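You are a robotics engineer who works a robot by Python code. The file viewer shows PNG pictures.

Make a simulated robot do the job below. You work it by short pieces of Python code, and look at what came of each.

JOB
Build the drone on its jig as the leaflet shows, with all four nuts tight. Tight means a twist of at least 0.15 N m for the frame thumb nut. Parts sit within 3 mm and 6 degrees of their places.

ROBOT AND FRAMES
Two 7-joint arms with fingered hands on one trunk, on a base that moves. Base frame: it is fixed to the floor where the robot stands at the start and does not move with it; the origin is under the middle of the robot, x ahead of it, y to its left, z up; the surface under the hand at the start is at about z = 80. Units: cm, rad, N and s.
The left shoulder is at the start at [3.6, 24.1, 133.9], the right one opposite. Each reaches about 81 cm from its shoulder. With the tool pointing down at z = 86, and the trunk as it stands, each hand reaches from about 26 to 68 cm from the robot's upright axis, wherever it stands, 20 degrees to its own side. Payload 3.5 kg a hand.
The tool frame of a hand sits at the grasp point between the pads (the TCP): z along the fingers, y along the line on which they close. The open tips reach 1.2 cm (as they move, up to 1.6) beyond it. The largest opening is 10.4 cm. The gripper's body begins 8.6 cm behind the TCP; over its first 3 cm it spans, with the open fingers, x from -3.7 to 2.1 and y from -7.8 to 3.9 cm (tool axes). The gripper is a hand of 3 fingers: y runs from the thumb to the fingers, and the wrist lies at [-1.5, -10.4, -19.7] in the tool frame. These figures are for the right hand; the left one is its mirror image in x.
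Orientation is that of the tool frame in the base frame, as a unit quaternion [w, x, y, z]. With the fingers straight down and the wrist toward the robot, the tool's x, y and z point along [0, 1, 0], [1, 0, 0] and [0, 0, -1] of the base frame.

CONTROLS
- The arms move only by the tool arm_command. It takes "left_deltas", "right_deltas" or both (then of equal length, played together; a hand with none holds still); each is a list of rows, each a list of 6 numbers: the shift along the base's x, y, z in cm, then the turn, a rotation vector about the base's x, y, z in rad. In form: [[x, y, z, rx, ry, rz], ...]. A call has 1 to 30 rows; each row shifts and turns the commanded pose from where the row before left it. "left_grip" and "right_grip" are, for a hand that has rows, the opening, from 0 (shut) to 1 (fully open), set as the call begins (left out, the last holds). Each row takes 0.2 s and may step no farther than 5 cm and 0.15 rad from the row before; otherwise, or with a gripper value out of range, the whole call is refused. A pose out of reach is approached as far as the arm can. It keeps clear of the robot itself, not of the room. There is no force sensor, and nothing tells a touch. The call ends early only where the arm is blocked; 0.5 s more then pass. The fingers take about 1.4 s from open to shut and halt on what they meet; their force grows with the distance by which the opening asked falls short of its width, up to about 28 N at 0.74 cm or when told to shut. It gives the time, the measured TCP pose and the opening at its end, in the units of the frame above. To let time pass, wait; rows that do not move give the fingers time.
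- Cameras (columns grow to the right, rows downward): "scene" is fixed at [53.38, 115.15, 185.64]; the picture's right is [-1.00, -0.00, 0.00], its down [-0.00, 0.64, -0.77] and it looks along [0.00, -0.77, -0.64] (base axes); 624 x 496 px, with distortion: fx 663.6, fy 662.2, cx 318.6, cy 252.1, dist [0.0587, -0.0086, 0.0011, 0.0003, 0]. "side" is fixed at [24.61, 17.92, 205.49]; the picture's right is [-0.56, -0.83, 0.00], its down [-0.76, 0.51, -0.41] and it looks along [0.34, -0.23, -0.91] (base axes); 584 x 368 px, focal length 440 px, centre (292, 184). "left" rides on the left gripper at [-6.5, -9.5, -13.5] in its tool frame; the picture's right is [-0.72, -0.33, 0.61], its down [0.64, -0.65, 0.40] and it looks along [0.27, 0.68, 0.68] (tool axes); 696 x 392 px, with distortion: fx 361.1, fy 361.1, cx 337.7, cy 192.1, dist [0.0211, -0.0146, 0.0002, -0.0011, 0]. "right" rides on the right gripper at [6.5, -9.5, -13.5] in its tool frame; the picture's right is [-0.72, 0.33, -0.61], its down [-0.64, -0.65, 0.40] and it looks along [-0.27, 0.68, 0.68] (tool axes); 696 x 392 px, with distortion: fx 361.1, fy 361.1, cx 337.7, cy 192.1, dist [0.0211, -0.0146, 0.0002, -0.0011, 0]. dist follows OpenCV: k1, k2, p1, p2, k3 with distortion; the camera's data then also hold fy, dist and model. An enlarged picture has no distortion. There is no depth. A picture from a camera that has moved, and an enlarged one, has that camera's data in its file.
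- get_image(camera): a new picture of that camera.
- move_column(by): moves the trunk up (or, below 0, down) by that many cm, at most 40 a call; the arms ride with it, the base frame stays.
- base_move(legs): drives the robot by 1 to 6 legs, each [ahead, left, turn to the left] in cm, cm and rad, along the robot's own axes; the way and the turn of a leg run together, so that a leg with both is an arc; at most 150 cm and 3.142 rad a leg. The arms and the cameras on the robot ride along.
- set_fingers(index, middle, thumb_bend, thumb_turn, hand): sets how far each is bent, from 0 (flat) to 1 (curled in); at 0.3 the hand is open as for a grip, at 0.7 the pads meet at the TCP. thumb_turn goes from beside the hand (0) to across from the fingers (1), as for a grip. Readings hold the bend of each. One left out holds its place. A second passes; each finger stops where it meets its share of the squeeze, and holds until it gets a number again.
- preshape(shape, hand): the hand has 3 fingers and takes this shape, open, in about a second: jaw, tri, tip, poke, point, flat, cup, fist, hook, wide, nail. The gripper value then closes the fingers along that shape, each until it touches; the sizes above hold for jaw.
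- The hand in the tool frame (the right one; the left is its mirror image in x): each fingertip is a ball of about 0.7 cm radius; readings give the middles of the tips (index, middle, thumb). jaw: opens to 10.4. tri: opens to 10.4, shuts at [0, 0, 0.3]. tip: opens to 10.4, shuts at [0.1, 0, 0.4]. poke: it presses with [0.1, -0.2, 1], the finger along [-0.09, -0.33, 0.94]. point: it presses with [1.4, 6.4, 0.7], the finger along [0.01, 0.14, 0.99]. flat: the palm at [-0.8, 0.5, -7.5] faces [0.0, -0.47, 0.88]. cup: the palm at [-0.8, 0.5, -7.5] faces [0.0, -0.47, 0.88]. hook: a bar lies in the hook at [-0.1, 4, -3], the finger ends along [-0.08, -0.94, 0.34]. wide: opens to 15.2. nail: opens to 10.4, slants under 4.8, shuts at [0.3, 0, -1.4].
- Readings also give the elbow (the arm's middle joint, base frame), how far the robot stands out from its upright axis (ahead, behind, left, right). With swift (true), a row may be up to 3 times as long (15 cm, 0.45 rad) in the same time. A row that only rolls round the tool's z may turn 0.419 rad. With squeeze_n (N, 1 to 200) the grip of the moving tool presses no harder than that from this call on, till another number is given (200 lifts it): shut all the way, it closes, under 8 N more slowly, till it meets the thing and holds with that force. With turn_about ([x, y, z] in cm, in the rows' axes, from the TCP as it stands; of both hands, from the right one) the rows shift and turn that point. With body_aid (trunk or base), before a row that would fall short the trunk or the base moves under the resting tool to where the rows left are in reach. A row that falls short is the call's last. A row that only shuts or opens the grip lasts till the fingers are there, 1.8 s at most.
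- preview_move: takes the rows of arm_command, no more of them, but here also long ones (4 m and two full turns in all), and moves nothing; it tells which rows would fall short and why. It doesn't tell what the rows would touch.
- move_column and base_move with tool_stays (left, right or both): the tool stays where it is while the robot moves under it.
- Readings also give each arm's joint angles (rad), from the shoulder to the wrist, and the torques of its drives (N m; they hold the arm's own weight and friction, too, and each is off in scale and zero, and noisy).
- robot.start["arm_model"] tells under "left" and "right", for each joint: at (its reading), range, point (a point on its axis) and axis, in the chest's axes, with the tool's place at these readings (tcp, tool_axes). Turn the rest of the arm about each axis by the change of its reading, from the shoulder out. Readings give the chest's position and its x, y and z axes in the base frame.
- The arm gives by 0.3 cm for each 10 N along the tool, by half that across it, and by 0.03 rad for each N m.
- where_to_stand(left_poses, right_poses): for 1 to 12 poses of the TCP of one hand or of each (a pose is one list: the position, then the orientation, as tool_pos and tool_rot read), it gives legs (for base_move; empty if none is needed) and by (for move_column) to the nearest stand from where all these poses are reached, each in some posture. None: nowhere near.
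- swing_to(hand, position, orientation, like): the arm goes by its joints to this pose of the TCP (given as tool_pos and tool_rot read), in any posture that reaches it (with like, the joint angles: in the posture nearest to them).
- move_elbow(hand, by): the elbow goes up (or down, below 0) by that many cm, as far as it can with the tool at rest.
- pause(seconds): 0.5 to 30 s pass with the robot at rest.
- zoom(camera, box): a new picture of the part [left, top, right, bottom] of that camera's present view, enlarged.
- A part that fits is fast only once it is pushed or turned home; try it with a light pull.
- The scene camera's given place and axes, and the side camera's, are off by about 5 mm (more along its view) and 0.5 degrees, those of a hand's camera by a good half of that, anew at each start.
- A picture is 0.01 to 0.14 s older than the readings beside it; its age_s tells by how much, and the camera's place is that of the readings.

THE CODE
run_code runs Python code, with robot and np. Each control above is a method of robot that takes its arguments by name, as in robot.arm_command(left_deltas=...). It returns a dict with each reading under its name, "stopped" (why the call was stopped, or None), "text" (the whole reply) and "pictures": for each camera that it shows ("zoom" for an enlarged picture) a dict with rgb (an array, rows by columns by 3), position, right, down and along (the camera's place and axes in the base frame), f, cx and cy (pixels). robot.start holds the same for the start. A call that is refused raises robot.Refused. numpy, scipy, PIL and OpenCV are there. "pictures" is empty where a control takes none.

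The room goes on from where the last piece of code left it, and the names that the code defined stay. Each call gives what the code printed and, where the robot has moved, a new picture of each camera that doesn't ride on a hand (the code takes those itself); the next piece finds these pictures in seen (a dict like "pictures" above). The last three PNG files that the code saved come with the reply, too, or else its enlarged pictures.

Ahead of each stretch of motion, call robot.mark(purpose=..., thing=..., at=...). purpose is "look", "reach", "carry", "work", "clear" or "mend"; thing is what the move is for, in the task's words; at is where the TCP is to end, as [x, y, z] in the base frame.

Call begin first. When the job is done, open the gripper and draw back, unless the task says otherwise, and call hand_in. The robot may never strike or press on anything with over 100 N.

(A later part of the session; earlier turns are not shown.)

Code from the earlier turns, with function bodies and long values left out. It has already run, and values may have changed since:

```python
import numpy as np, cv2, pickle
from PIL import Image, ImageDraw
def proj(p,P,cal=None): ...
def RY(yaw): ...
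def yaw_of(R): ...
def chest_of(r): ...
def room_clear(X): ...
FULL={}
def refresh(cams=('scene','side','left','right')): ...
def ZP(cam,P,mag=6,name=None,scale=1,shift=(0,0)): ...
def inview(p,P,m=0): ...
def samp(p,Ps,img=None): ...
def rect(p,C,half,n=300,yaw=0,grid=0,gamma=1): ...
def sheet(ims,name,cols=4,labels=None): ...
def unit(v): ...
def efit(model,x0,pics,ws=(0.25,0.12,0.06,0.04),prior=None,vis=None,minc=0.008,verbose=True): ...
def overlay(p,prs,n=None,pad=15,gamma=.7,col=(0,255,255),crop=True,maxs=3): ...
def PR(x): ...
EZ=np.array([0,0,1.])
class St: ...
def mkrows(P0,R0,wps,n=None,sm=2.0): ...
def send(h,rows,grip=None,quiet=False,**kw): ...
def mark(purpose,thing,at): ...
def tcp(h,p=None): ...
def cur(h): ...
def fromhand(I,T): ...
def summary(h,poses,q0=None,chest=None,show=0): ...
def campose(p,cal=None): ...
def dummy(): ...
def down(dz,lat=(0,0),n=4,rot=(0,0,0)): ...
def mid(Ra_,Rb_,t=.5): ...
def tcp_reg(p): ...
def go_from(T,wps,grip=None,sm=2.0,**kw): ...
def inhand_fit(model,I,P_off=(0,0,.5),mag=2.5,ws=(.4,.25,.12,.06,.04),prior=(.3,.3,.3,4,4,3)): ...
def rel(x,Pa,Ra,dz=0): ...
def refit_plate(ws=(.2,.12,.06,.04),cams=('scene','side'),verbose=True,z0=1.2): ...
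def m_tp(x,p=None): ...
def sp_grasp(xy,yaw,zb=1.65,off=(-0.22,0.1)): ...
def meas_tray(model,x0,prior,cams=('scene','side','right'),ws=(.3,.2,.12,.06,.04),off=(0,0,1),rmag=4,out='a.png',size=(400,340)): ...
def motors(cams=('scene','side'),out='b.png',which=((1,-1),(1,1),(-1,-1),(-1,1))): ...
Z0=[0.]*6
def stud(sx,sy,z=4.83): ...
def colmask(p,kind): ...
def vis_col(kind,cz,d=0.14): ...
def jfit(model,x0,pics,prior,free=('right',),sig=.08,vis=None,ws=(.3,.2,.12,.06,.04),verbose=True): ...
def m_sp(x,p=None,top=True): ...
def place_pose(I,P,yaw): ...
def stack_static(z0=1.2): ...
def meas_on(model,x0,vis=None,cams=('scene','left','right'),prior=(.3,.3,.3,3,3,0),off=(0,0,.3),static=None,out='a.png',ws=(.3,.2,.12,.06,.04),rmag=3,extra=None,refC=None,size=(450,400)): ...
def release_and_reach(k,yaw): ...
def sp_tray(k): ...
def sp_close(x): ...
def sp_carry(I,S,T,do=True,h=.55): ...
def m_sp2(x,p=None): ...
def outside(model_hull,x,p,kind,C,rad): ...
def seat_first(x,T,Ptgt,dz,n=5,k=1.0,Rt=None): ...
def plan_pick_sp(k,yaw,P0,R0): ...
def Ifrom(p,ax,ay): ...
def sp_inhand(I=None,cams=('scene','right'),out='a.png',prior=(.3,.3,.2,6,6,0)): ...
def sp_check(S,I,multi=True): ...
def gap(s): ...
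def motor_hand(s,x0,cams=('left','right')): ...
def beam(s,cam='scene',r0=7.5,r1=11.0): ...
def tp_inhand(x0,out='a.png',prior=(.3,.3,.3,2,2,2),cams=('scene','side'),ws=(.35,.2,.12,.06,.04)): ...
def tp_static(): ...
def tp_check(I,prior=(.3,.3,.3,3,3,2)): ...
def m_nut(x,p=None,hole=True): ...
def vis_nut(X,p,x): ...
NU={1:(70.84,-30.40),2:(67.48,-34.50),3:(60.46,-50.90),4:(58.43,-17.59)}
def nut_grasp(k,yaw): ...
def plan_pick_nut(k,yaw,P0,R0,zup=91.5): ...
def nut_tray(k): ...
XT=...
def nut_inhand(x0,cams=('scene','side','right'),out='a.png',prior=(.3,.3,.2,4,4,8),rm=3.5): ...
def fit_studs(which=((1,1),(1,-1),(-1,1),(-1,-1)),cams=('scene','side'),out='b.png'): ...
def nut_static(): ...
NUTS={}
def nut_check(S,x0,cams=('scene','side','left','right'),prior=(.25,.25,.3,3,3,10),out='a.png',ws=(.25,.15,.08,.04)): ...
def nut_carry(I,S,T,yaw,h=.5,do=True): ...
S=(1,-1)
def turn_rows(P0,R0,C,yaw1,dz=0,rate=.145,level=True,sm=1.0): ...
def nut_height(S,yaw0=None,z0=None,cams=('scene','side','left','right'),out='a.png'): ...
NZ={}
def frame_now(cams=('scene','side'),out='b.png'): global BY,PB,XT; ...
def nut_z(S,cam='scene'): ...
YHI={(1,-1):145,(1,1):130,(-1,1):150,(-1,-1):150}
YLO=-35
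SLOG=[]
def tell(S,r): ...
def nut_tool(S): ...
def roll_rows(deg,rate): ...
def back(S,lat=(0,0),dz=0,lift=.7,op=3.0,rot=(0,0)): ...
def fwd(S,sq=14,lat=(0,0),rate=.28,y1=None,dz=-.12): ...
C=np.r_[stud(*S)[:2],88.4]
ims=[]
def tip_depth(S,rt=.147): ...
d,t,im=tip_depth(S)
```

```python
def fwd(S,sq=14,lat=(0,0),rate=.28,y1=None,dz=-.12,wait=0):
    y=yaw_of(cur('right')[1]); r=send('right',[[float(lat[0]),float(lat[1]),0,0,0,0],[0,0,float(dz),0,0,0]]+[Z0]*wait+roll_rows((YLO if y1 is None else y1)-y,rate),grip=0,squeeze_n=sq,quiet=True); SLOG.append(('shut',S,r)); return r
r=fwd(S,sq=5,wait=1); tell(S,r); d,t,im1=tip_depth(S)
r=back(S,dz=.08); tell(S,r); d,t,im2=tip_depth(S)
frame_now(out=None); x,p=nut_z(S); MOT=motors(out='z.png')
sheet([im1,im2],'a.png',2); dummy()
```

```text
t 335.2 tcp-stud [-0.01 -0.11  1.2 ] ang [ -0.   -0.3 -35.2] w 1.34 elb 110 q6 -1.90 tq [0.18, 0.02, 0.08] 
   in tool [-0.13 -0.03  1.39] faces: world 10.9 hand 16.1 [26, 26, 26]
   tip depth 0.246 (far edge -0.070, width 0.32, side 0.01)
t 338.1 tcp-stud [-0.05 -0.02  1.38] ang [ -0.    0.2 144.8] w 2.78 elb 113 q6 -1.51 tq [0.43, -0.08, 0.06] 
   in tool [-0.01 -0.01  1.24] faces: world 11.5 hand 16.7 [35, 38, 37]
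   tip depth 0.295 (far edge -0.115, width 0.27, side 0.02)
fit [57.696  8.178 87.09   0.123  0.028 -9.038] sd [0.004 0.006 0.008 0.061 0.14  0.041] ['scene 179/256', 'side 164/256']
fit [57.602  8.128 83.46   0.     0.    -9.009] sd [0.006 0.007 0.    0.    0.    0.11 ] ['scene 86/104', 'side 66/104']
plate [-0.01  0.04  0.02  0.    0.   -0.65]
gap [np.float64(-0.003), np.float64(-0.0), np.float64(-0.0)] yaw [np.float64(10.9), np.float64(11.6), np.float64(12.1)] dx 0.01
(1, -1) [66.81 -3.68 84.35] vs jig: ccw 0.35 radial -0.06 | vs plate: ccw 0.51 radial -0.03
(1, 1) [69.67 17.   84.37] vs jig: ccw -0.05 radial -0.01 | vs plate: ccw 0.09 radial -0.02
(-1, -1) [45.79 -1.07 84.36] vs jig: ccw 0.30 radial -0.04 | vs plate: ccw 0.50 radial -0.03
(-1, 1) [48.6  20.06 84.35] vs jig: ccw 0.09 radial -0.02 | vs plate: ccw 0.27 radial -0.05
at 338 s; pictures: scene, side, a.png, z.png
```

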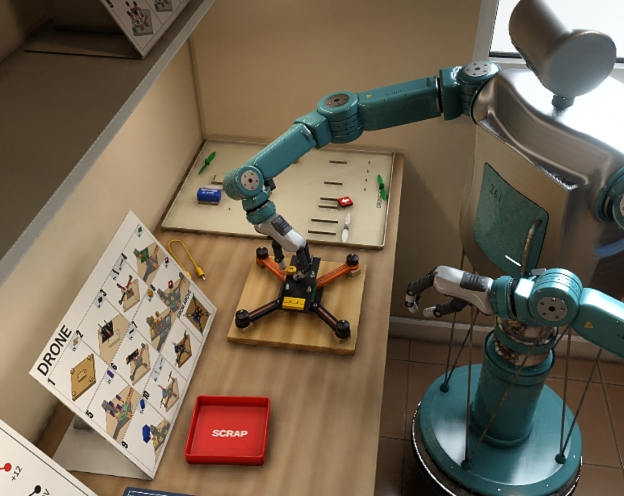

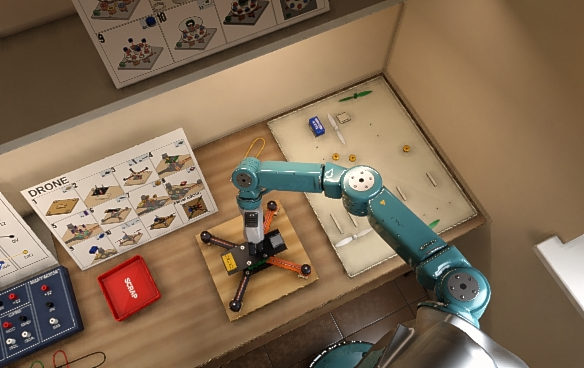

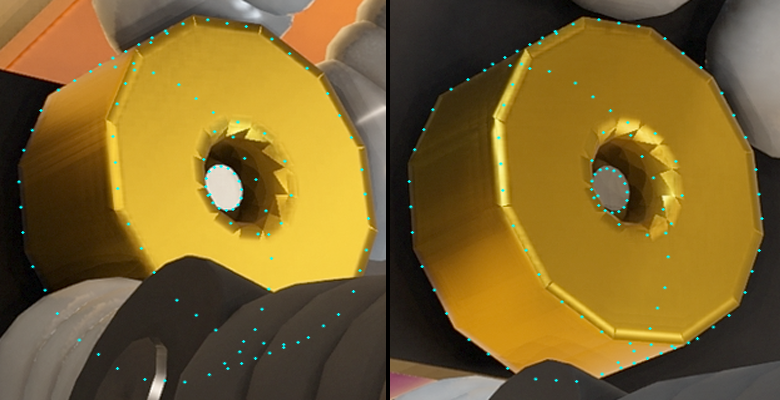

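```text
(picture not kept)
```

```python
def more(S,deg,sq=None,rate=.28):
    kw={} if sq is None else dict(grip=0,squeeze_n=sq)
    r=send('right',roll_rows(-deg,rate),quiet=True,**kw); SLOG.append(('shut',S,r)); return r
r=fwd(S,sq=5,wait=1,y1=145-75); tell(S,r); d,t,im1=tip_depth(S)
sheet([im1],'a.png',2)
```

```text
t 340.8 tcp-stud [-0.19 -0.01  1.23] ang [ 0.1  0.3 70.5] w 1.19 elb 116 q6 -0.65 tq [-0.29, 0.14, 0.04] 
   in tool [-0.14 -0.06  1.28] faces: world 22.8 hand 12.3 [28, 20, 29]
   tip depth 0.276 (far edge -0.095, width 0.29, side 0.01)
at 341 s; pictures: scene, side, a.png
```

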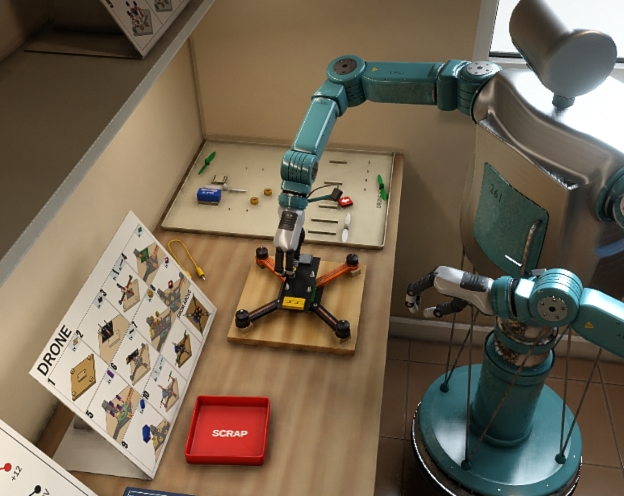

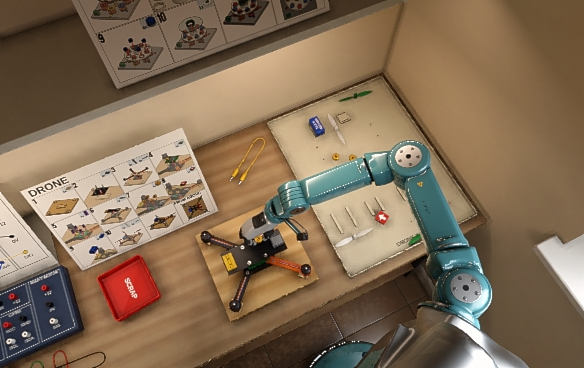

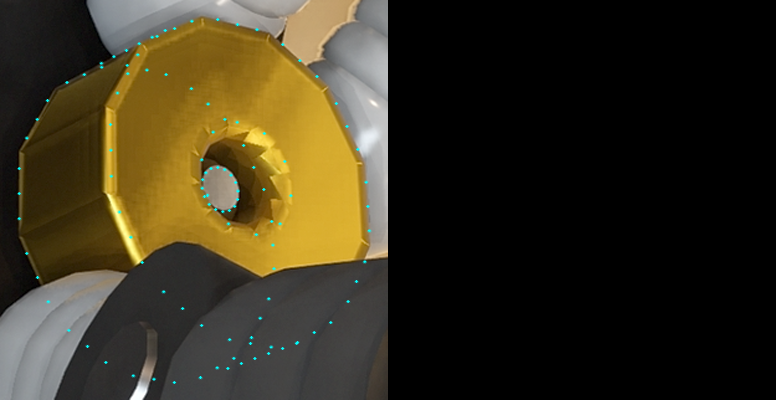

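```python
r=more(S,105); tell(S,r); d,t,im1=tip_depth(S)
frame_now(out=None); x,p=nut_z(S)
sheet([im1,overlay(p,m_nut(x),(400,400),pad=45,maxs=4)],'a.png',2)
```

```text
t 342.7 tcp-stud [-0.13  0.03  1.31] ang [  0.3  -0.2 -34.7] w 1.14 elb 111 q6 -1.87 tq [-0.16, 0.12, 0.07] 
   in tool [-0.15  0.18  1.6 ] faces: world 26.7 hand 1.4 [25, 20, 24]
   tip depth 0.180 (far edge -0.010, width 0.32, side -0.03)
fit [57.69   8.132 87.095  0.323  0.211 -9.265] sd [0.005 0.011 0.012 0.074 0.146 0.058] ['scene 176/256', 'side 89/256']
fit [57.6    8.072 83.46   0.     0.    -9.285] sd [0.005 0.01  0.    0.    0.    0.125] ['scene 85/104', 'side 36/104']
plate [-0.01 -0.02  0.02  0.    0.   -0.93]
gap [np.float64(-0.018), np.float64(-0.019), np.float64(-0.015)] yaw [np.float64(27.6), np.float64(27.9), np.float64(26.5)] dx 0.02
at 343 s; pictures: scene, side, a.png
```

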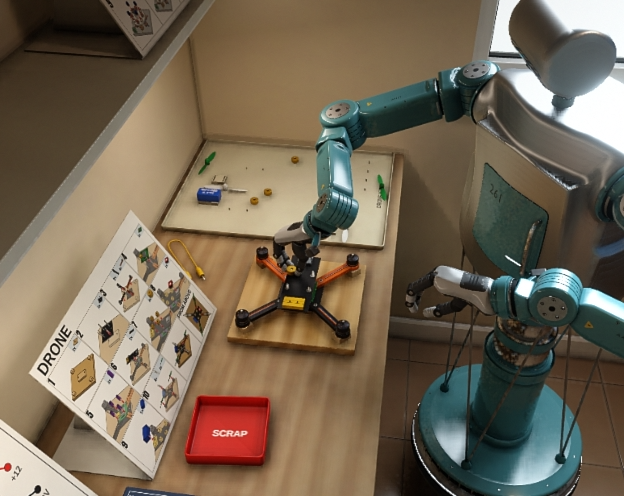

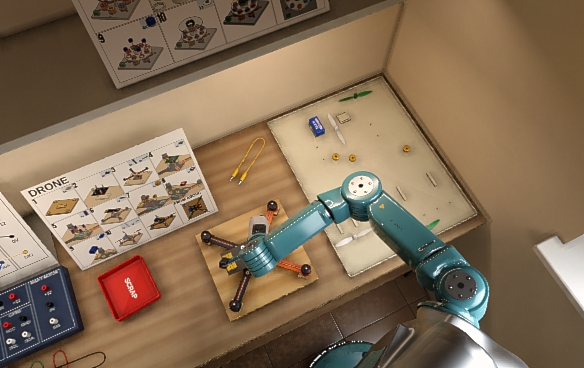

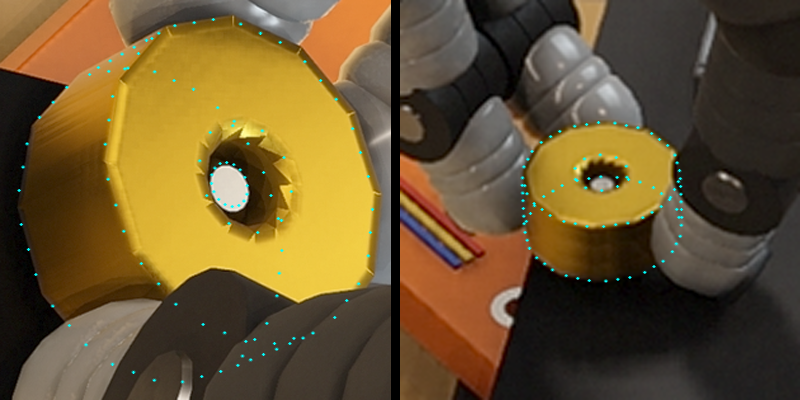

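```python
refresh(('scene','side')); ims=[]
for C in((69.5,-32,80.9),(60.5,-50,80.9)):
    for c in('scene','side'): ims.append(rect(ZP(c,C,5),C,8,400,0,1))
sheet(ims,'a.png',4)
ch=chest_of(St.r)
for k,ys in((1,(20,37,52)),(2,(0,20,37,52)),(3,(-60,-40,-20,0))):
    for y in ys:
        wps,Pg,Rg=plan_pick_nut(k,y,*cur('right')); rows,poses=mkrows(*cur('right'),wps); print(k,y,len(rows),end=' '); summary('right',poses)
```

```text
1 20 15 minElbZ 111 roomElb 15.4 roomWr 15.3 chest 25.3 jm [1.6 0.9 0.9 0.5 1.2 0.1 0.9] err 0.000 maxstep 0.34 end [ 1.22  1.38 -1.64  1.29  1.66 -0.37 -0.03] [ 38. -40. 116.]
1 37 17 minElbZ 111 roomElb 15.6 roomWr 15.3 chest 25.3 jm [1.5 0.9 1.  0.5 0.6 0.1 0.9] err 0.000 maxstep 0.44 end [ 1.17  1.33 -1.57  1.11  2.25 -0.53 -0.87] [ 39. -40. 115.]
1 52 19 minElbZ 111 roomElb 15.9 roomWr 15.3 chest 25.3 jm [1.5 0.9 1.  0.5 0.4 0.1 0.9] err 0.000 maxstep 0.44 end [ 1.15  1.24 -1.51  0.89  2.44 -0.78 -1.3 ] [ 40. -38. 114.]
2 0 16 minElbZ 111 roomElb 13.2 roomWr 15.3 chest 25.3 jm [1.6 0.9 0.9 0.5 1.9 0.1 0.9] err 0.000 maxstep 0.18 end [ 1.18  1.51 -1.67  1.51  0.94 -0.43  0.95] [ 35. -43. 117.]
2 20 16 minElbZ 111 roomElb 12.9 roomWr 15.3 chest 25.3 jm [1.6 0.9 0.9 0.5 1.  0.1 0.9] err 0.000 maxstep 0.36 end [ 1.19  1.5  -1.69  1.36  1.84 -0.31 -0.23] [ 35. -43. 117.]
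2 37 17 minElbZ 111 roomElb 13.2 roomWr 15.3 chest 25.3 jm [1.6 0.9 0.9 0.5 0.4 0.1 0.9] err 0.000 maxstep 0.49 end [ 1.19  1.45 -1.68  1.19  2.46 -0.5  -1.06] [ 36. -42. 116.]
2 52 19 minElbZ 111 roomElb 13.6 roomWr 15.3 chest 25.3 jm [1.6 0.9 0.9 0.5 0.3 0.1 0.9] err 0.000 maxstep 0.47 end [ 1.17  1.36 -1.65  0.98  2.61 -0.76 -1.44] [ 38. -40. 115.]
3 -60 20 minElbZ 111 roomElb 11.1 roomWr 15.3 chest 25.3 jm [1.6 0.8 0.9 0.4 2.  0.1 0.9] err 0.000 maxstep 0.12 end [ 1.1   1.63 -1.69  1.47  0.84 -0.86  1.85] [ 32. -44. 119.]
3 -40 20 minElbZ 111 roomElb 10.1 roomWr 14.3 chest 25.2 jm [1.6 0.7 0.8 0.4 2.  0.1 0.9] err 0.000 maxstep 0.13 end [ 1.14  1.7  -1.78  1.48  0.78 -0.57  1.61] [ 31. -45. 120.]
3 -20 20 minElbZ 111 roomElb 9.6 roomWr 10.8 chest 25.2 jm [1.6 0.7 0.7 0.4 1.8 0.1 0.9] err 0.000 maxstep 0.14 end [ 1.12  1.73 -1.82  1.41  0.99 -0.26  1.13] [ 30. -46. 120.]
3 0 20 minElbZ 111 roomElb 9.5 roomWr 7.1 chest 25.2 jm [1.5 0.7 0.4 0.3 0.5 0.1 0.9] err 0.000 maxstep 0.43 end [ 1.47  1.73 -2.13  1.25  2.4  -0.24 -0.62] [ 29. -46. 119.]
at 343 s; pictures: a.png
```

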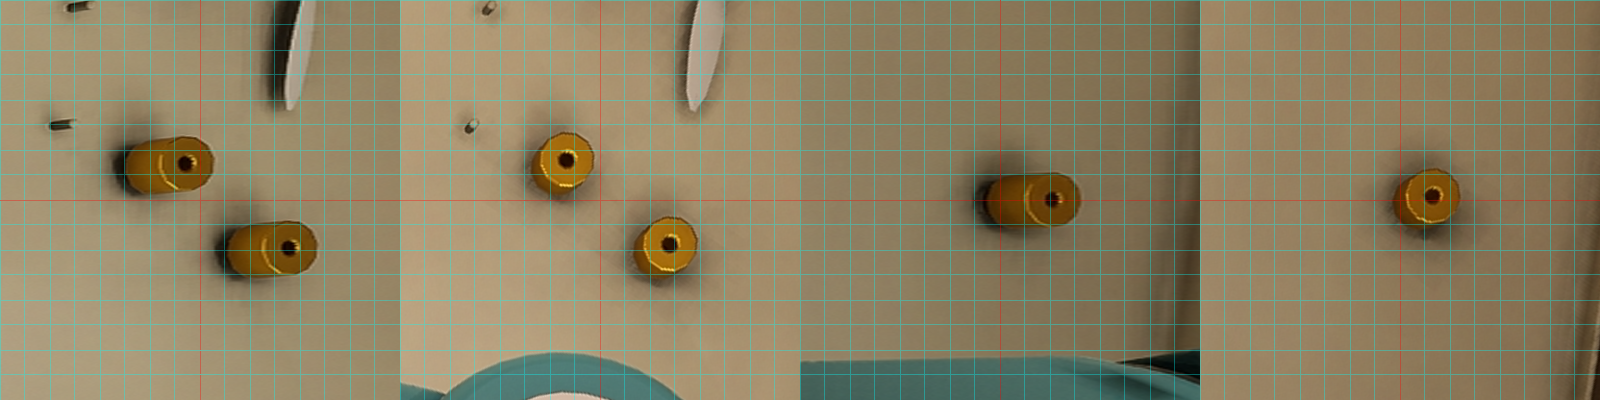

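```python
def leave_and_reach_nut(k,yaw):
    P0,R0=cur('right'); wps,Pg,Rg=plan_pick_nut(k,yaw,P0,R0); rows,poses=mkrows(P0,R0,wps); s=summary('right',poses)
    assert room_clear(s[:,7:10]).min()>8 and s[:,10].max()<1e-3
    mark('reach','thumb nut',Pg); r=send('right',[Z0]+rows,grip=3.3/10.4); return Pg,Rg
Pg,Rg=leave_and_reach_nut(1,37)
x,T,t=nut_tray(1)
frame_now(); x1,p=nut_z((1,-1)); x1,p=nut_z((1,-1),'side')
```

```text
minElbZ 111 roomElb 15.6 roomWr 15.3 chest 25.3 jm [1.5 0.9 1.  0.5 0.6 0.1 0.9] err 0.000 maxstep 0.44 end [ 1.17  1.33 -1.57  1.11  2.25 -0.53 -0.87] [ 39. -40. 115.]
r t=348.3 [ 70.74 -30.36  81.63] tilt/yaw [-0.31 -0.1  36.87] w 3.46 q [ 1.15  1.33 -1.54  1.12  2.21 -0.52 -0.84] elb [ 39. -40. 115.] clr 18 
scene [ 70.85 -30.39  80.3    0.     0.    10.35] in tool [-0.17  0.17  0.25]
right [ 70.69 -30.26  80.3    0.     0.    11.02] in tool [0.03 0.11 0.25]
fit [57.697  8.114 87.066  0.328  0.296 -9.178] sd [0.004 0.007 0.009 0.057 0.131 0.043] ['scene 192/256', 'side 177/256']
fit [57.601  8.071 83.46   0.     0.    -9.154] sd [0.005 0.007 0.    0.    0.    0.097] ['scene 88/104', 'side 76/104']
plate [-0.01 -0.02  0.02  0.    0.   -0.8 ]
gap [np.float64(0.016), np.float64(0.02), np.float64(0.015)] yaw [np.float64(27.1), np.float64(3.2), np.float64(26.4)] dx 0.01
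gap [np.float64(0.005), np.float64(-0.001), np.float64(-0.111)] yaw [np.float64(24.0), np.float64(26.3), np.float64(4.7)] dx -0.02
at 348 s; pictures: scene, side, a.png, b.png
```

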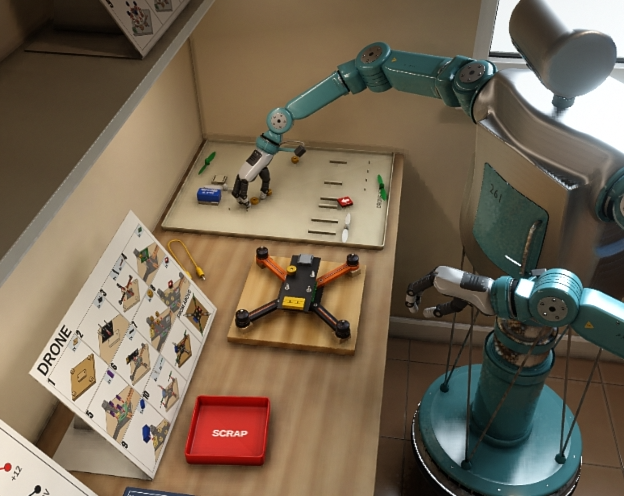

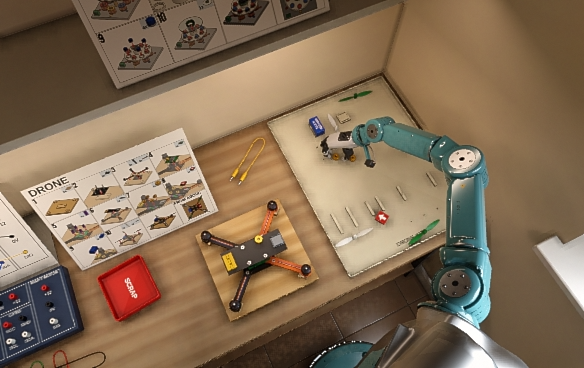

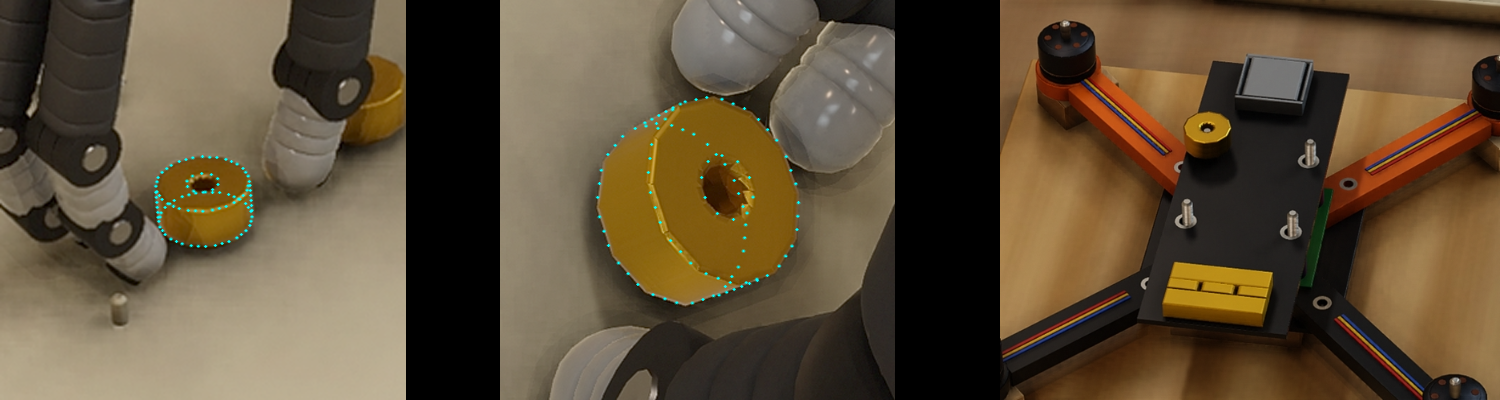

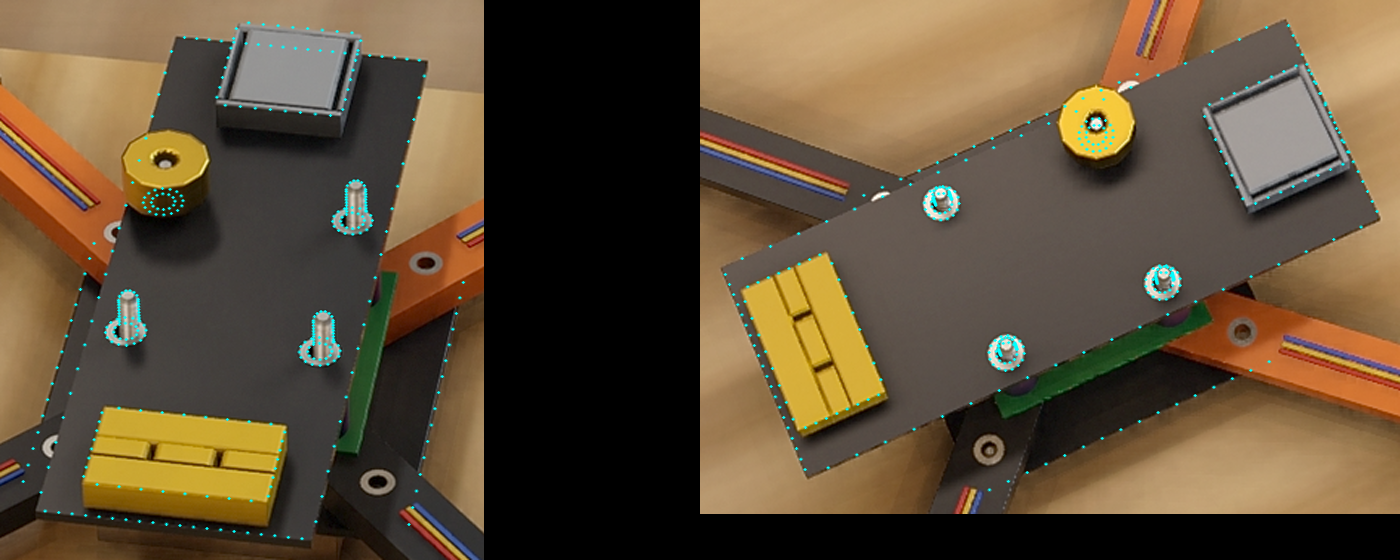

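```python
r=send('right',[Z0]*3,grip=0,squeeze_n=8); print(r['right_fingertips'])
I,x,T=nut_inhand(np.r_[NU[1],80.3,0,0,10.5])
def nut_carry(I,S,T,yaw,h=.45,do=True):
    Pt,Rt=place_pose(I,stud(*S)+[0,0,h],yaw); d=unit(np.r_[(Pt-T[0])[:2],0]); y0=yaw_of(T[1]); Y=lambda k:RY(y0+(yaw-y0)*k)
    A=T[0]+d*4+[0,0,9.8]; B=Pt-d*4+[0,0,2.0]
    wps=[(T[0]+[0,0,2.5],T[1],2.),(A,Y(.12),4.2,.145),(A*.5+B*.5,Y(.48),4.2,.145),(B,Y(.88),4.2,.145),(Pt+[0,0,.6]-d*.3,Rt,3,.145),(Pt,Rt,1)]
    rows,poses=mkrows(T[0],T[1],wps); s=summary('right',poses); print(len(rows),np.linalg.norm(np.array(rows)[:,3:],axis=1).max())
    assert room_clear(s[:,7:10]).min()>8 and s[:,10].max()<1e-3
    if do: mark('carry','thumb nut',Pt-[0,0,1.4]); send('right',rows)
    return s
S=(-1,1); YHI[S]=158; s=nut_carry(I,S,T,YHI[S],do=False); print(s[::2,:10].round(1))
```

```text
r t=349.5 [ 70.73 -30.52  81.68] tilt/yaw [-0.61  0.05 36.77] w 1.11 q [ 1.16  1.33 -1.55  1.12  2.2  -0.53 -0.83] elb [ 38. -40. 115.] clr 18 
[[0.66, 1.35, 0.45], [-1.14, 1.04, 0.36], [0.02, -1.75, 0.38]]
fit [ 70.672 -30.744  80.244  -3.56    1.693  12.618  -0.016   0.068  -0.035] sd [0.03  0.041 0.037 1.303 1.202 2.636 0.063 0.032 0.079] ['scene 26/94', 'side 28/94', 'right 33/94']
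in hand [-0.11 -0.16  1.33] axis [ 0.026  0.055 -0.998]
minElbZ 114 roomElb 16.5 roomWr 15.9 chest 25.4 jm [1.5 0.7 1.  0.8 0.7 0.4 1.2] err 0.000 maxstep 0.15 end [ 1.48  0.34 -1.5   0.83  2.08 -1.65 -1.85] [ 48. -12. 114.]
19 0.1432133664604501
[[  1.2   1.3  -1.5   1.1   2.2  -0.5  -0.8  38.7 -39.7 115. ]
 [  1.3   1.4  -1.5   1.2   2.1  -0.7  -0.8  37.7 -40.8 116.8]
 [  1.4   1.4  -1.5   1.3   2.1  -0.8  -0.9  37.8 -40.9 117.8]
 [  1.4   1.3  -1.5   1.4   2.1  -0.9  -1.   39.5 -39.3 117.2]
 [  1.4   1.2  -1.5   1.4   2.1  -1.   -1.1  41.9 -36.7 116.5]
 [  1.4   1.1  -1.5   1.4   2.1  -1.2  -1.2  44.6 -32.9 115.7]
 [  1.5   0.9  -1.5   1.3   2.1  -1.3  -1.4  46.9 -27.8 115.1]
 [  1.5   0.7  -1.5   1.2   2.1  -1.4  -1.5  48.5 -21.4 114.8]
 [  1.5   0.4  -1.5   0.9   2.1  -1.6  -1.8  48.5 -14.2 114. ]
 [  1.5   0.3  -1.5   0.8   2.1  -1.6  -1.9  48.1 -11.9 113.6]]
at 349 s; pictures: scene, side, a.png
```

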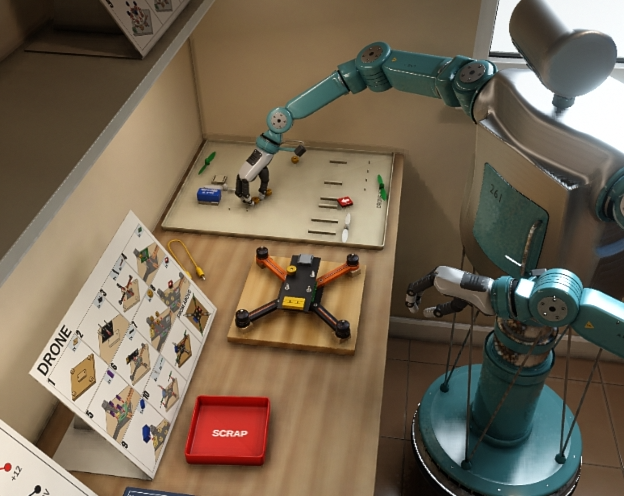

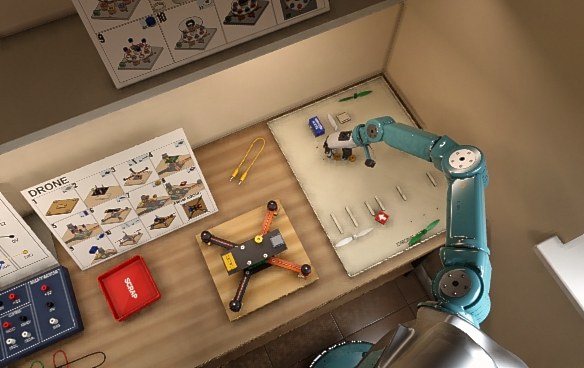

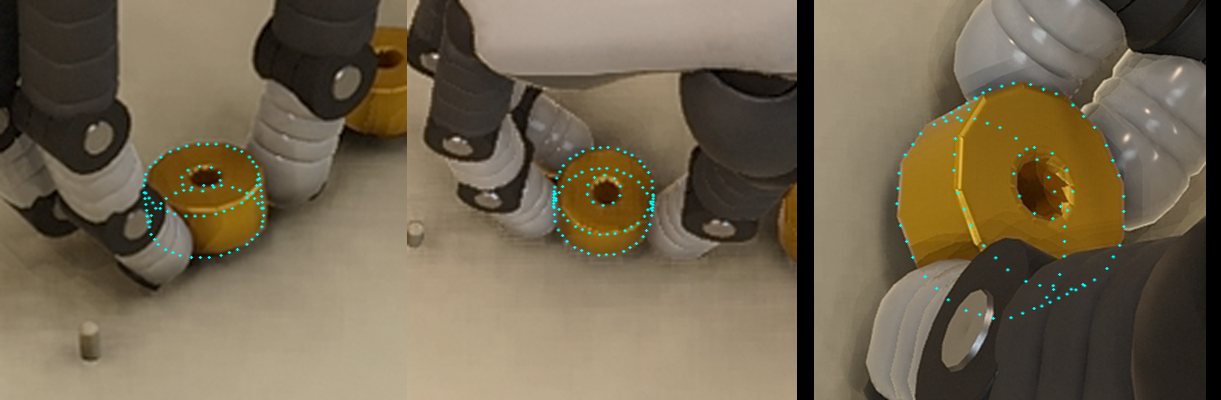

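```python
def place_pose(I,P,yaw): R=RY(yaw); return np.array(P)-R@I[0],R
I=(np.array([-.1,-.08,1.3]),I[1])
nut_carry(I,S,T,YHI[S])
x,T,I,b=nut_check(S,fromhand(I,tcp('right'))*[1,1,1,.3,.3,1])
```

```text
minElbZ 114 roomElb 16.5 roomWr 15.9 chest 26.1 jm [1.5 0.8 1.  0.9 0.7 0.4 1.2] err 0.000 maxstep 0.11 end [ 1.48  0.39 -1.5   0.95  2.05 -1.58 -1.8 ] [ 48. -13. 114.]
19 0.14279692059818538
r t=354.0 [55.46 11.1  90.04] tilt/yaw [  0.     0.   157.83] w 1.28 q [ 1.5   0.38 -1.53  0.94  2.07 -1.57 -1.8 ] elb [ 48. -13. 114.] clr 28 
fit [ 55.5    10.911  88.691  -0.9    -1.535 139.237] sd [0.023 0.015 0.009 0.834 1.087 2.579] ['scene 23/94', 'side 0/94', 'left 4/94', 'right 28/94']
off [-0.113  0.089  0.401] gap to plate 1.63 tilt,yaw [ -0.9  -1.5 139.2] inhand [-0.15 -0.04  1.26] [-0.002  0.033 -0.999]
at 354 s; pictures: scene, side, a.png
```

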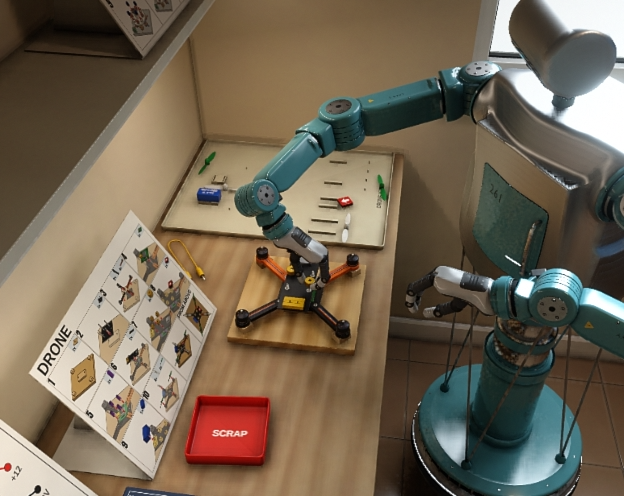

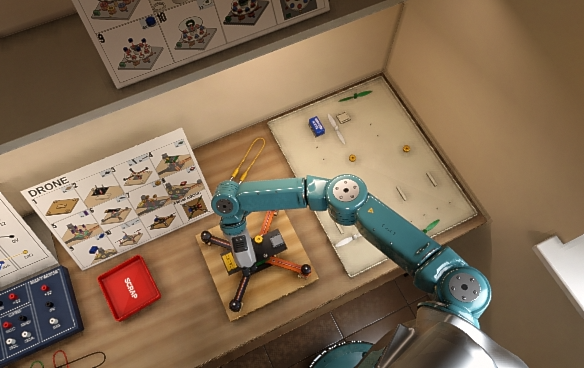

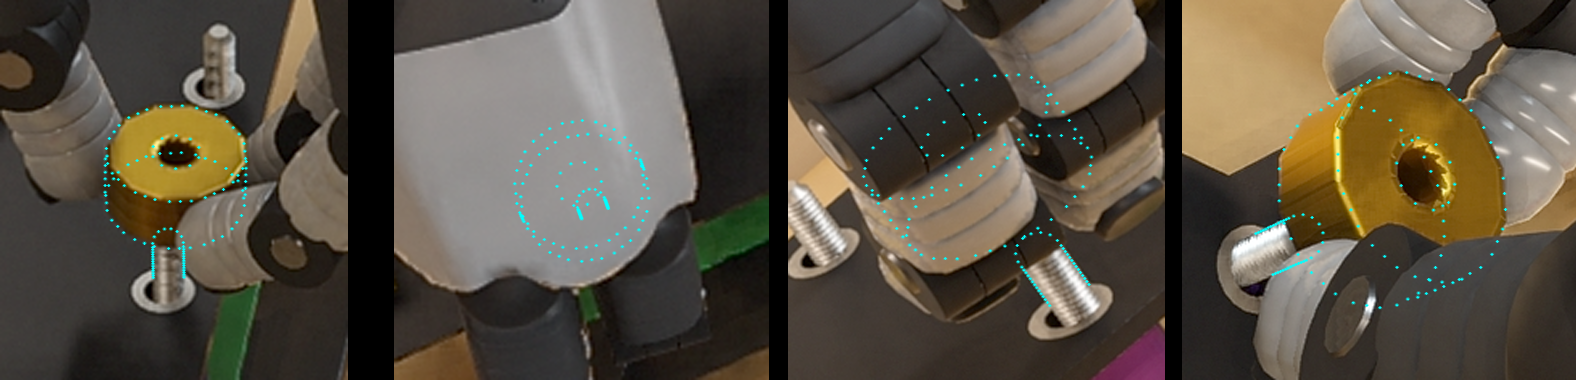

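```python
r=down(b[2]+.35,-b[:2]*.8,4); print(r['right_joint torques'])
x0=x.copy(); x0[:2]=stud(*S)[:2]; x0[2]=88.29-.3; x0[3:5]=0
x,T,I,b=nut_check(S,x0,cams=('scene','right'),prior=(.25,.25,.3,5,5,10))
```

```text
r t=355.2 [55.58 10.99 89.12] tilt/yaw [  0.     0.   157.83] w 1.28 q [ 1.48  0.37 -1.53  0.91  2.06 -1.57 -1.83] elb [ 48. -13. 114.] clr 28 
[15.02, 0.64, 4.46, 0.9, 0.43, 0.0, 0.08]
fit [ 55.691  10.833  87.83   -1.04   -2.452 136.696] sd [0.021 0.015 0.012 0.962 1.147 2.308] ['scene 27/94', 'right 29/94']
off [ 0.078  0.011 -0.46 ] gap to plate 0.76 tilt,yaw [ -1.   -2.5 136.7] inhand [-0.12 -0.05  1.26] [ 0.001  0.049 -0.999]
at 355 s; pictures: scene, side, a.png
```

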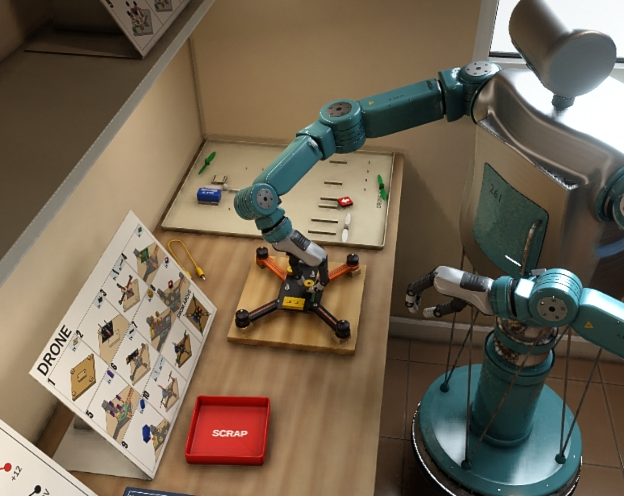

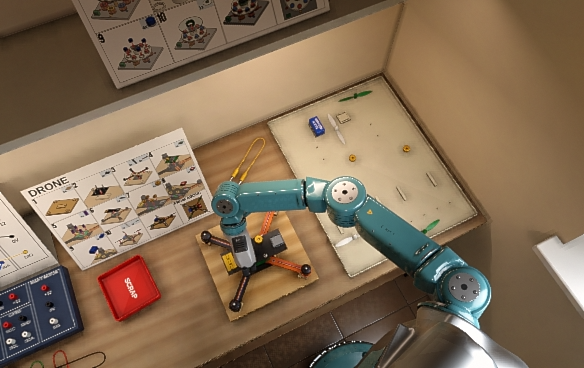

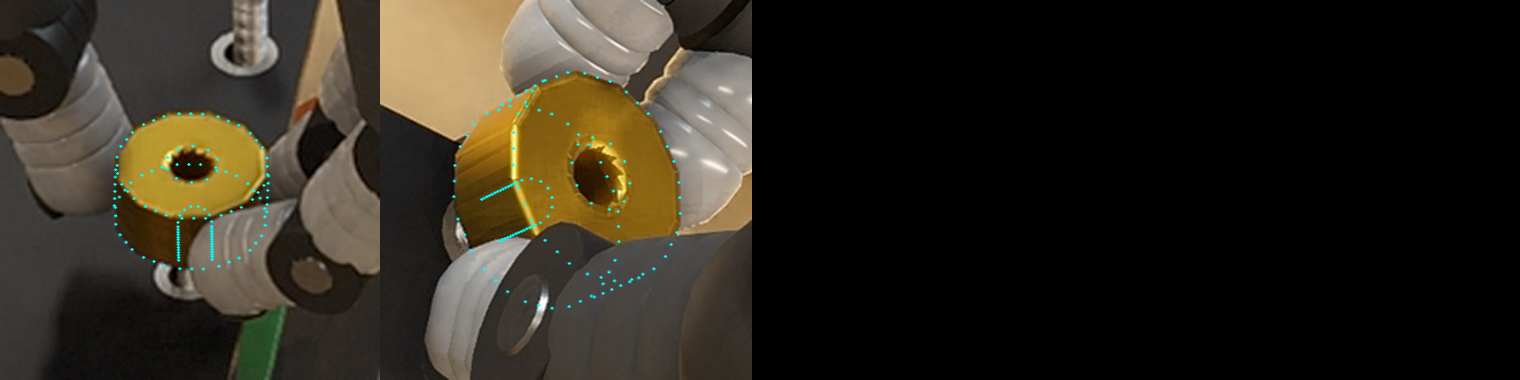

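```python
YLO=-35
def first_stroke(S,x,b,T):
    d=T[1]@np.array([-.06,-.03,0]); dz=x[2]-XT[2]-.3+.14
    r=down(dz,(-b[:2]*.5+d[:2]),3)
    xx,TT,II,bb=nut_check(S,np.r_[stud(*S)[:2],XT[2]+.3,0,0,x[5]],cams=('scene','right'),prior=(.15,.15,.2,3,3,10),out='b.png')
    return xx,TT
x,T=first_stroke(S,x,b,T); print(St.r['right_joint torques'])
```

```text
r t=356.0 [55.53 11.01 88.64] tilt/yaw [  0.03   0.16 157.83] w 1.27 q [ 1.47  0.36 -1.53  0.9   2.06 -1.56 -1.84] elb [ 48. -13. 113.] clr 27 
fit [ 55.589  10.798  87.325  -1.268   0.674 137.252] sd [0.018 0.016 0.009 1.131 1.059 2.356] ['scene 27/94', 'right 29/94']
off [-0.024 -0.024 -0.965] gap to plate 0.26 tilt,yaw [ -1.3   0.7 137.3] inhand [-0.08 -0.01  1.25] [-0.025 -0.    -1.   ]
[14.89, 0.25, 4.25, 0.83, 0.33, 0.13, 0.04]
at 356 s; pictures: scene, side, b.png
```

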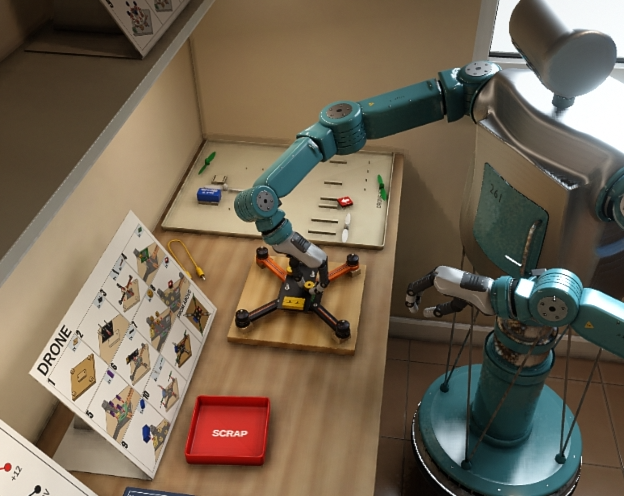

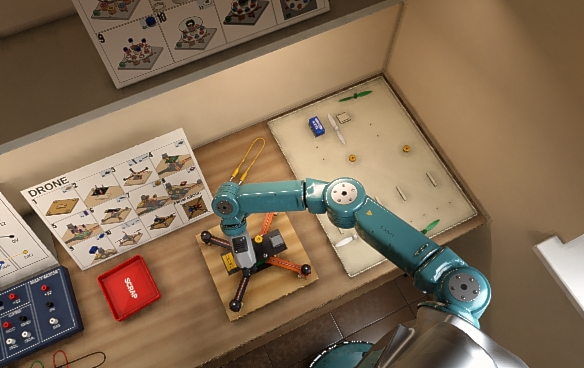

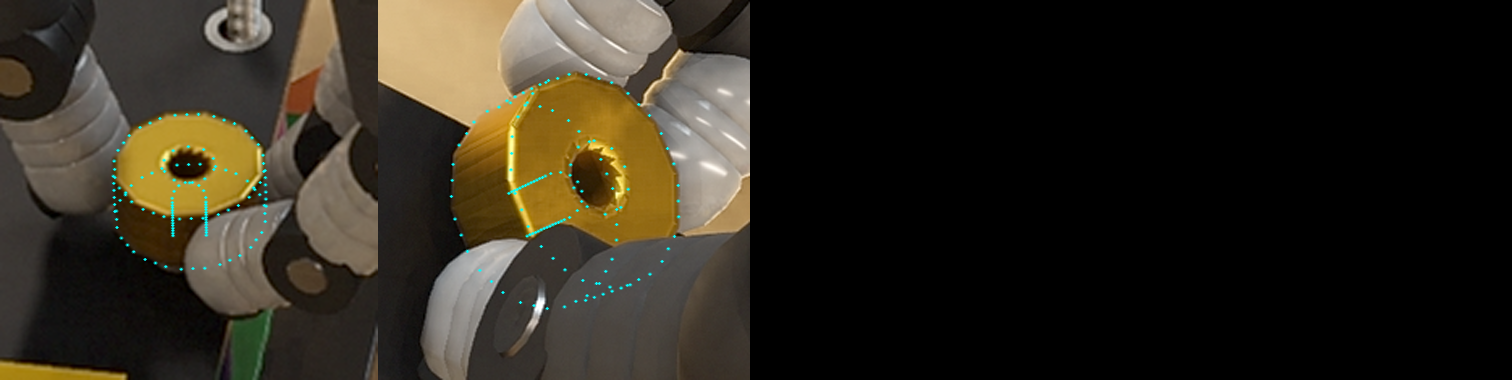

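```python
P0=cur('right')[0]; s=summary('right',[(P0,RY(y)) for y in np.linspace(YHI[S],YLO,30)])
NUTS[S]=1; NZ[S]=87.3
mark('work','thumb nut',P0-[0,0,.3])
r=more(S,yaw_of(cur('right')[1])-YLO,sq=5); tell(S,r); ims=[nut_tool(S)[2]]
def cycles(S,n,sq=5):
    ims=[]
    for i in range(n):
        r=back(S,dz=.08); tell(S,r); d,t,im=tip_depth(S); ims.append(im)
        if r['stopped'] or np.hypot(t[0]+.1,t[1])>.4: print('check'); break
        r=fwd(S,sq=sq,wait=1); tell(S,r); d,t,im=tip_depth(S); ims.append(im)
        if r['stopped']: break
    sheet([cv2.resize(i,None,fx=.7,fy=.7) for i in ims],'a.png',6)
cycles(S,3)
```

```text
minElbZ 110 roomElb 23.8 roomWr 22.2 chest 22.6 jm [1.4 0.7 0.8 0.6 0.8 0.  0.8] err 0.000 maxstep 0.25 end [ 1.34  0.34 -1.49  1.62  0.73 -1.97  2.22] [ 47. -12. 110.]
t 359.1 tcp-stud [ 0.   -0.05  1.51] ang [  0.1  -0.2 -34.9] w 1.37 elb 111 q6 -1.94 tq [-0.41, -0.47, 0.12] 
   in tool [-0.24  0.1   1.57] faces: world 8.5 hand 13.4 [21, 21, 21]
t 362.4 tcp-stud [-0.01 -0.15  1.67] ang [  0.1   0.3 158. ] w 2.92 elb 114 q6 -1.55 tq [0.57, -0.08, 0.0] 
   in tool [-0.12  0.15  1.29] faces: world 10.1 hand 2.2 [35, 35, 36]
   tip not seen
t 366.6 tcp-stud [0.03 0.21 1.4 ] ang [  0.1  -0.1 -34.9] w 1.31 elb 112 q6 -1.91 tq [-0.33, -0.59, 0.07] 
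   in tool [-0.28  0.27  1.61] faces: world 6.4 hand 11.3 [23, 23, 20]
   tip depth -0.026 (far edge 0.170, width 0.05, side 0.27)
t 370.2 tcp-stud [-0.01 -0.22  1.55] ang [ -0.    0.5 158. ] w 3.09 elb 114 q6 -1.56 tq [0.57, -0.31, 0.05] 
   in tool [-0.09  0.1   1.26] faces: world 7.0 hand 28.9 [32, 32, 25]
   tip not seen
t 374.9 tcp-stud [ 0.11 -0.09  1.55] ang [  0.2  -0.5 -35.2] w 1.54 elb 112 q6 -1.90 tq [-1.17, -0.36, 0.23] 
   in tool [-0.11  0.05  1.54] faces: world 17.3 hand 22.5 [24, 26, 28]
   tip depth 0.432 (far edge -0.230, width 0.11, side 0.05)
t 378.2 tcp-stud [ 0.02 -0.16  1.55] ang [  0.1   0.5 158.2] w 3.19 elb 114 q6 -1.56 tq [0.52, -0.13, 0.05] 
   in tool [-0.19  0.13  1.3 ] faces: world 17.7 hand 9.5 [28, 37, 36]
   tip not seen
t 383.1 tcp-stud [0.11 0.06 1.5 ] ang [ -0.   -0.4 -35. ] w 1.48 elb 112 q6 -1.90 tq [-0.91, -0.56, 0.07] 
   in tool [-0.21 -0.08  1.42] faces: world 14.1 hand 19.1 [17, 24, 21]
   tip depth 0.438 (far edge -0.240, width 0.44, side -0.02)
at 383 s; pictures: scene, side, a.png
```

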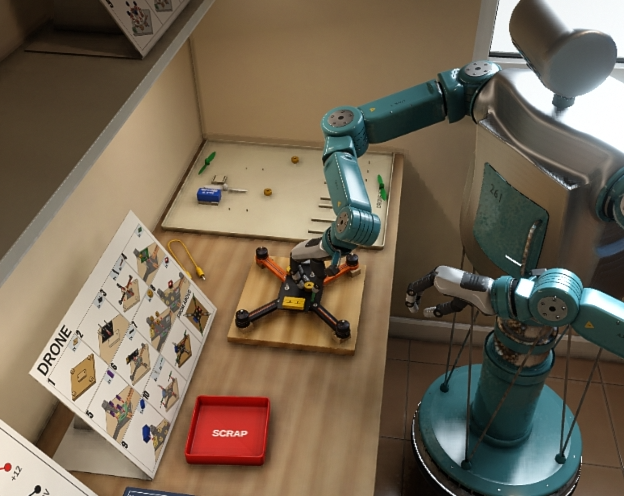

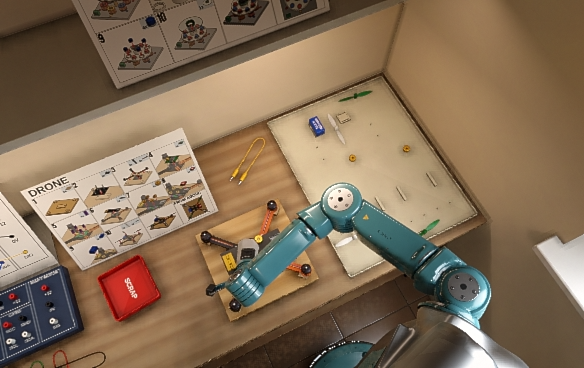

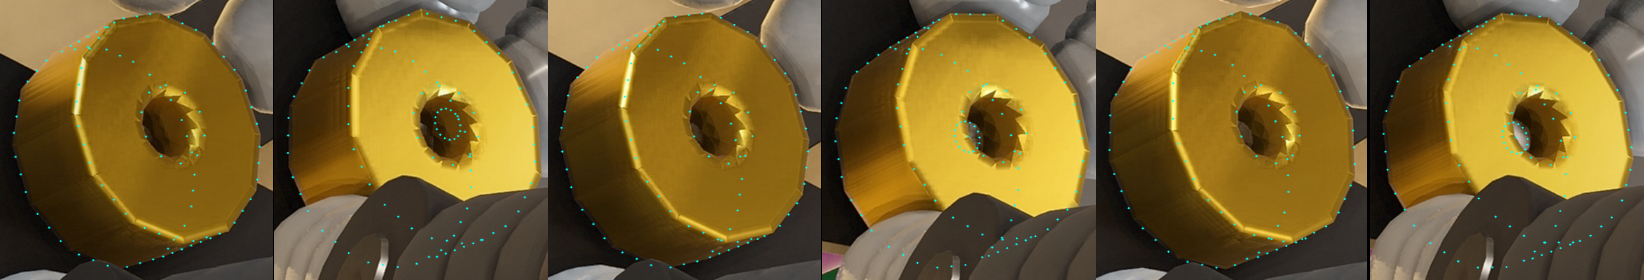

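```python
cycles(S,3)
frame_now(out=None); x,p=nut_z(S)
```

```text
t 386.2 tcp-stud [ 0.08 -0.14  1.43] ang [  0.2   0.5 158.2] w 2.87 elb 114 q6 -1.55 tq [0.47, -0.16, 0.08] 
   in tool [-0.1   0.25  1.38] faces: world 12.6 hand 4.4 [24, 37, 36]
   tip not seen
t 390.5 tcp-stud [-0.01 -0.04  1.37] ang [ -0.2  -0.5 -35.1] w 1.17 elb 113 q6 -1.89 tq [-1.32, -0.2, 0.25] 
   in tool [-0.07  0.04  1.58] faces: world 25.7 hand 0.8 [21, 16, 21]
   tip depth 0.360 (far edge -0.170, width 0.44, side -0.01)
t 393.8 tcp-stud [ 0.17 -0.17  1.55] ang [ -0.2   0.4 158. ] w 3.08 elb 113 q6 -1.56 tq [0.45, -0.18, 0.11] 
   in tool [-0.16  0.16  1.38] faces: world 25.0 hand 17.0 [34, 28, 34]
   tip not seen
t 398.6 tcp-stud [ 0.08 -0.05  1.42] ang [  0.1  -0.7 -35.5] w 1.66 elb 112 q6 -1.90 tq [-1.08, -0.62, 0.2] 
   in tool [-0.01 -0.01  1.56] faces: world 23.6 hand 29.1 [24, 23, 25]
   tip depth 0.285 (far edge -0.100, width 0.44, side -0.03)
t 401.8 tcp-stud [ 0.03 -0.15  1.44] ang [  0.2   0.4 158.4] w 2.94 elb 113 q6 -1.55 tq [0.49, -0.12, 0.13] 
   in tool [-0.21  0.07  1.32] faces: world 23.7 hand 15.3 [33, 26, 31]
   tip not seen
t 406.1 tcp-stud [0.13 0.17 1.26] ang [ -0.   -0.8 -34.7] w 1.03 elb 113 q6 -1.88 tq [-0.92, -0.84, 0.11] 
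   in tool [-0.34  0.08  1.51] faces: world 20.2 hand 24.9 [20, 19, 22]
   tip depth 0.259 (far edge -0.085, width 0.44, side 0.00)
fit [57.734  8.15  87.059  0.279  0.267 -8.712] sd [0.005 0.01  0.012 0.081 0.164 0.05 ] ['scene 144/256', 'side 92/256']
fit [57.654  8.145 83.46   0.     0.    -8.562] sd [0.006 0.015 0.    0.    0.    0.161] ['scene 59/80', 'side 16/80']
plate [ 0.04  0.05  0.02  0.    0.   -0.21]
gap [np.float64(0.103), np.float64(0.092), np.float64(0.111)] yaw [np.float64(25.1), np.float64(8.0), np.float64(20.8)] dx -0.02
at 406 s; pictures: scene, side, a.png
```

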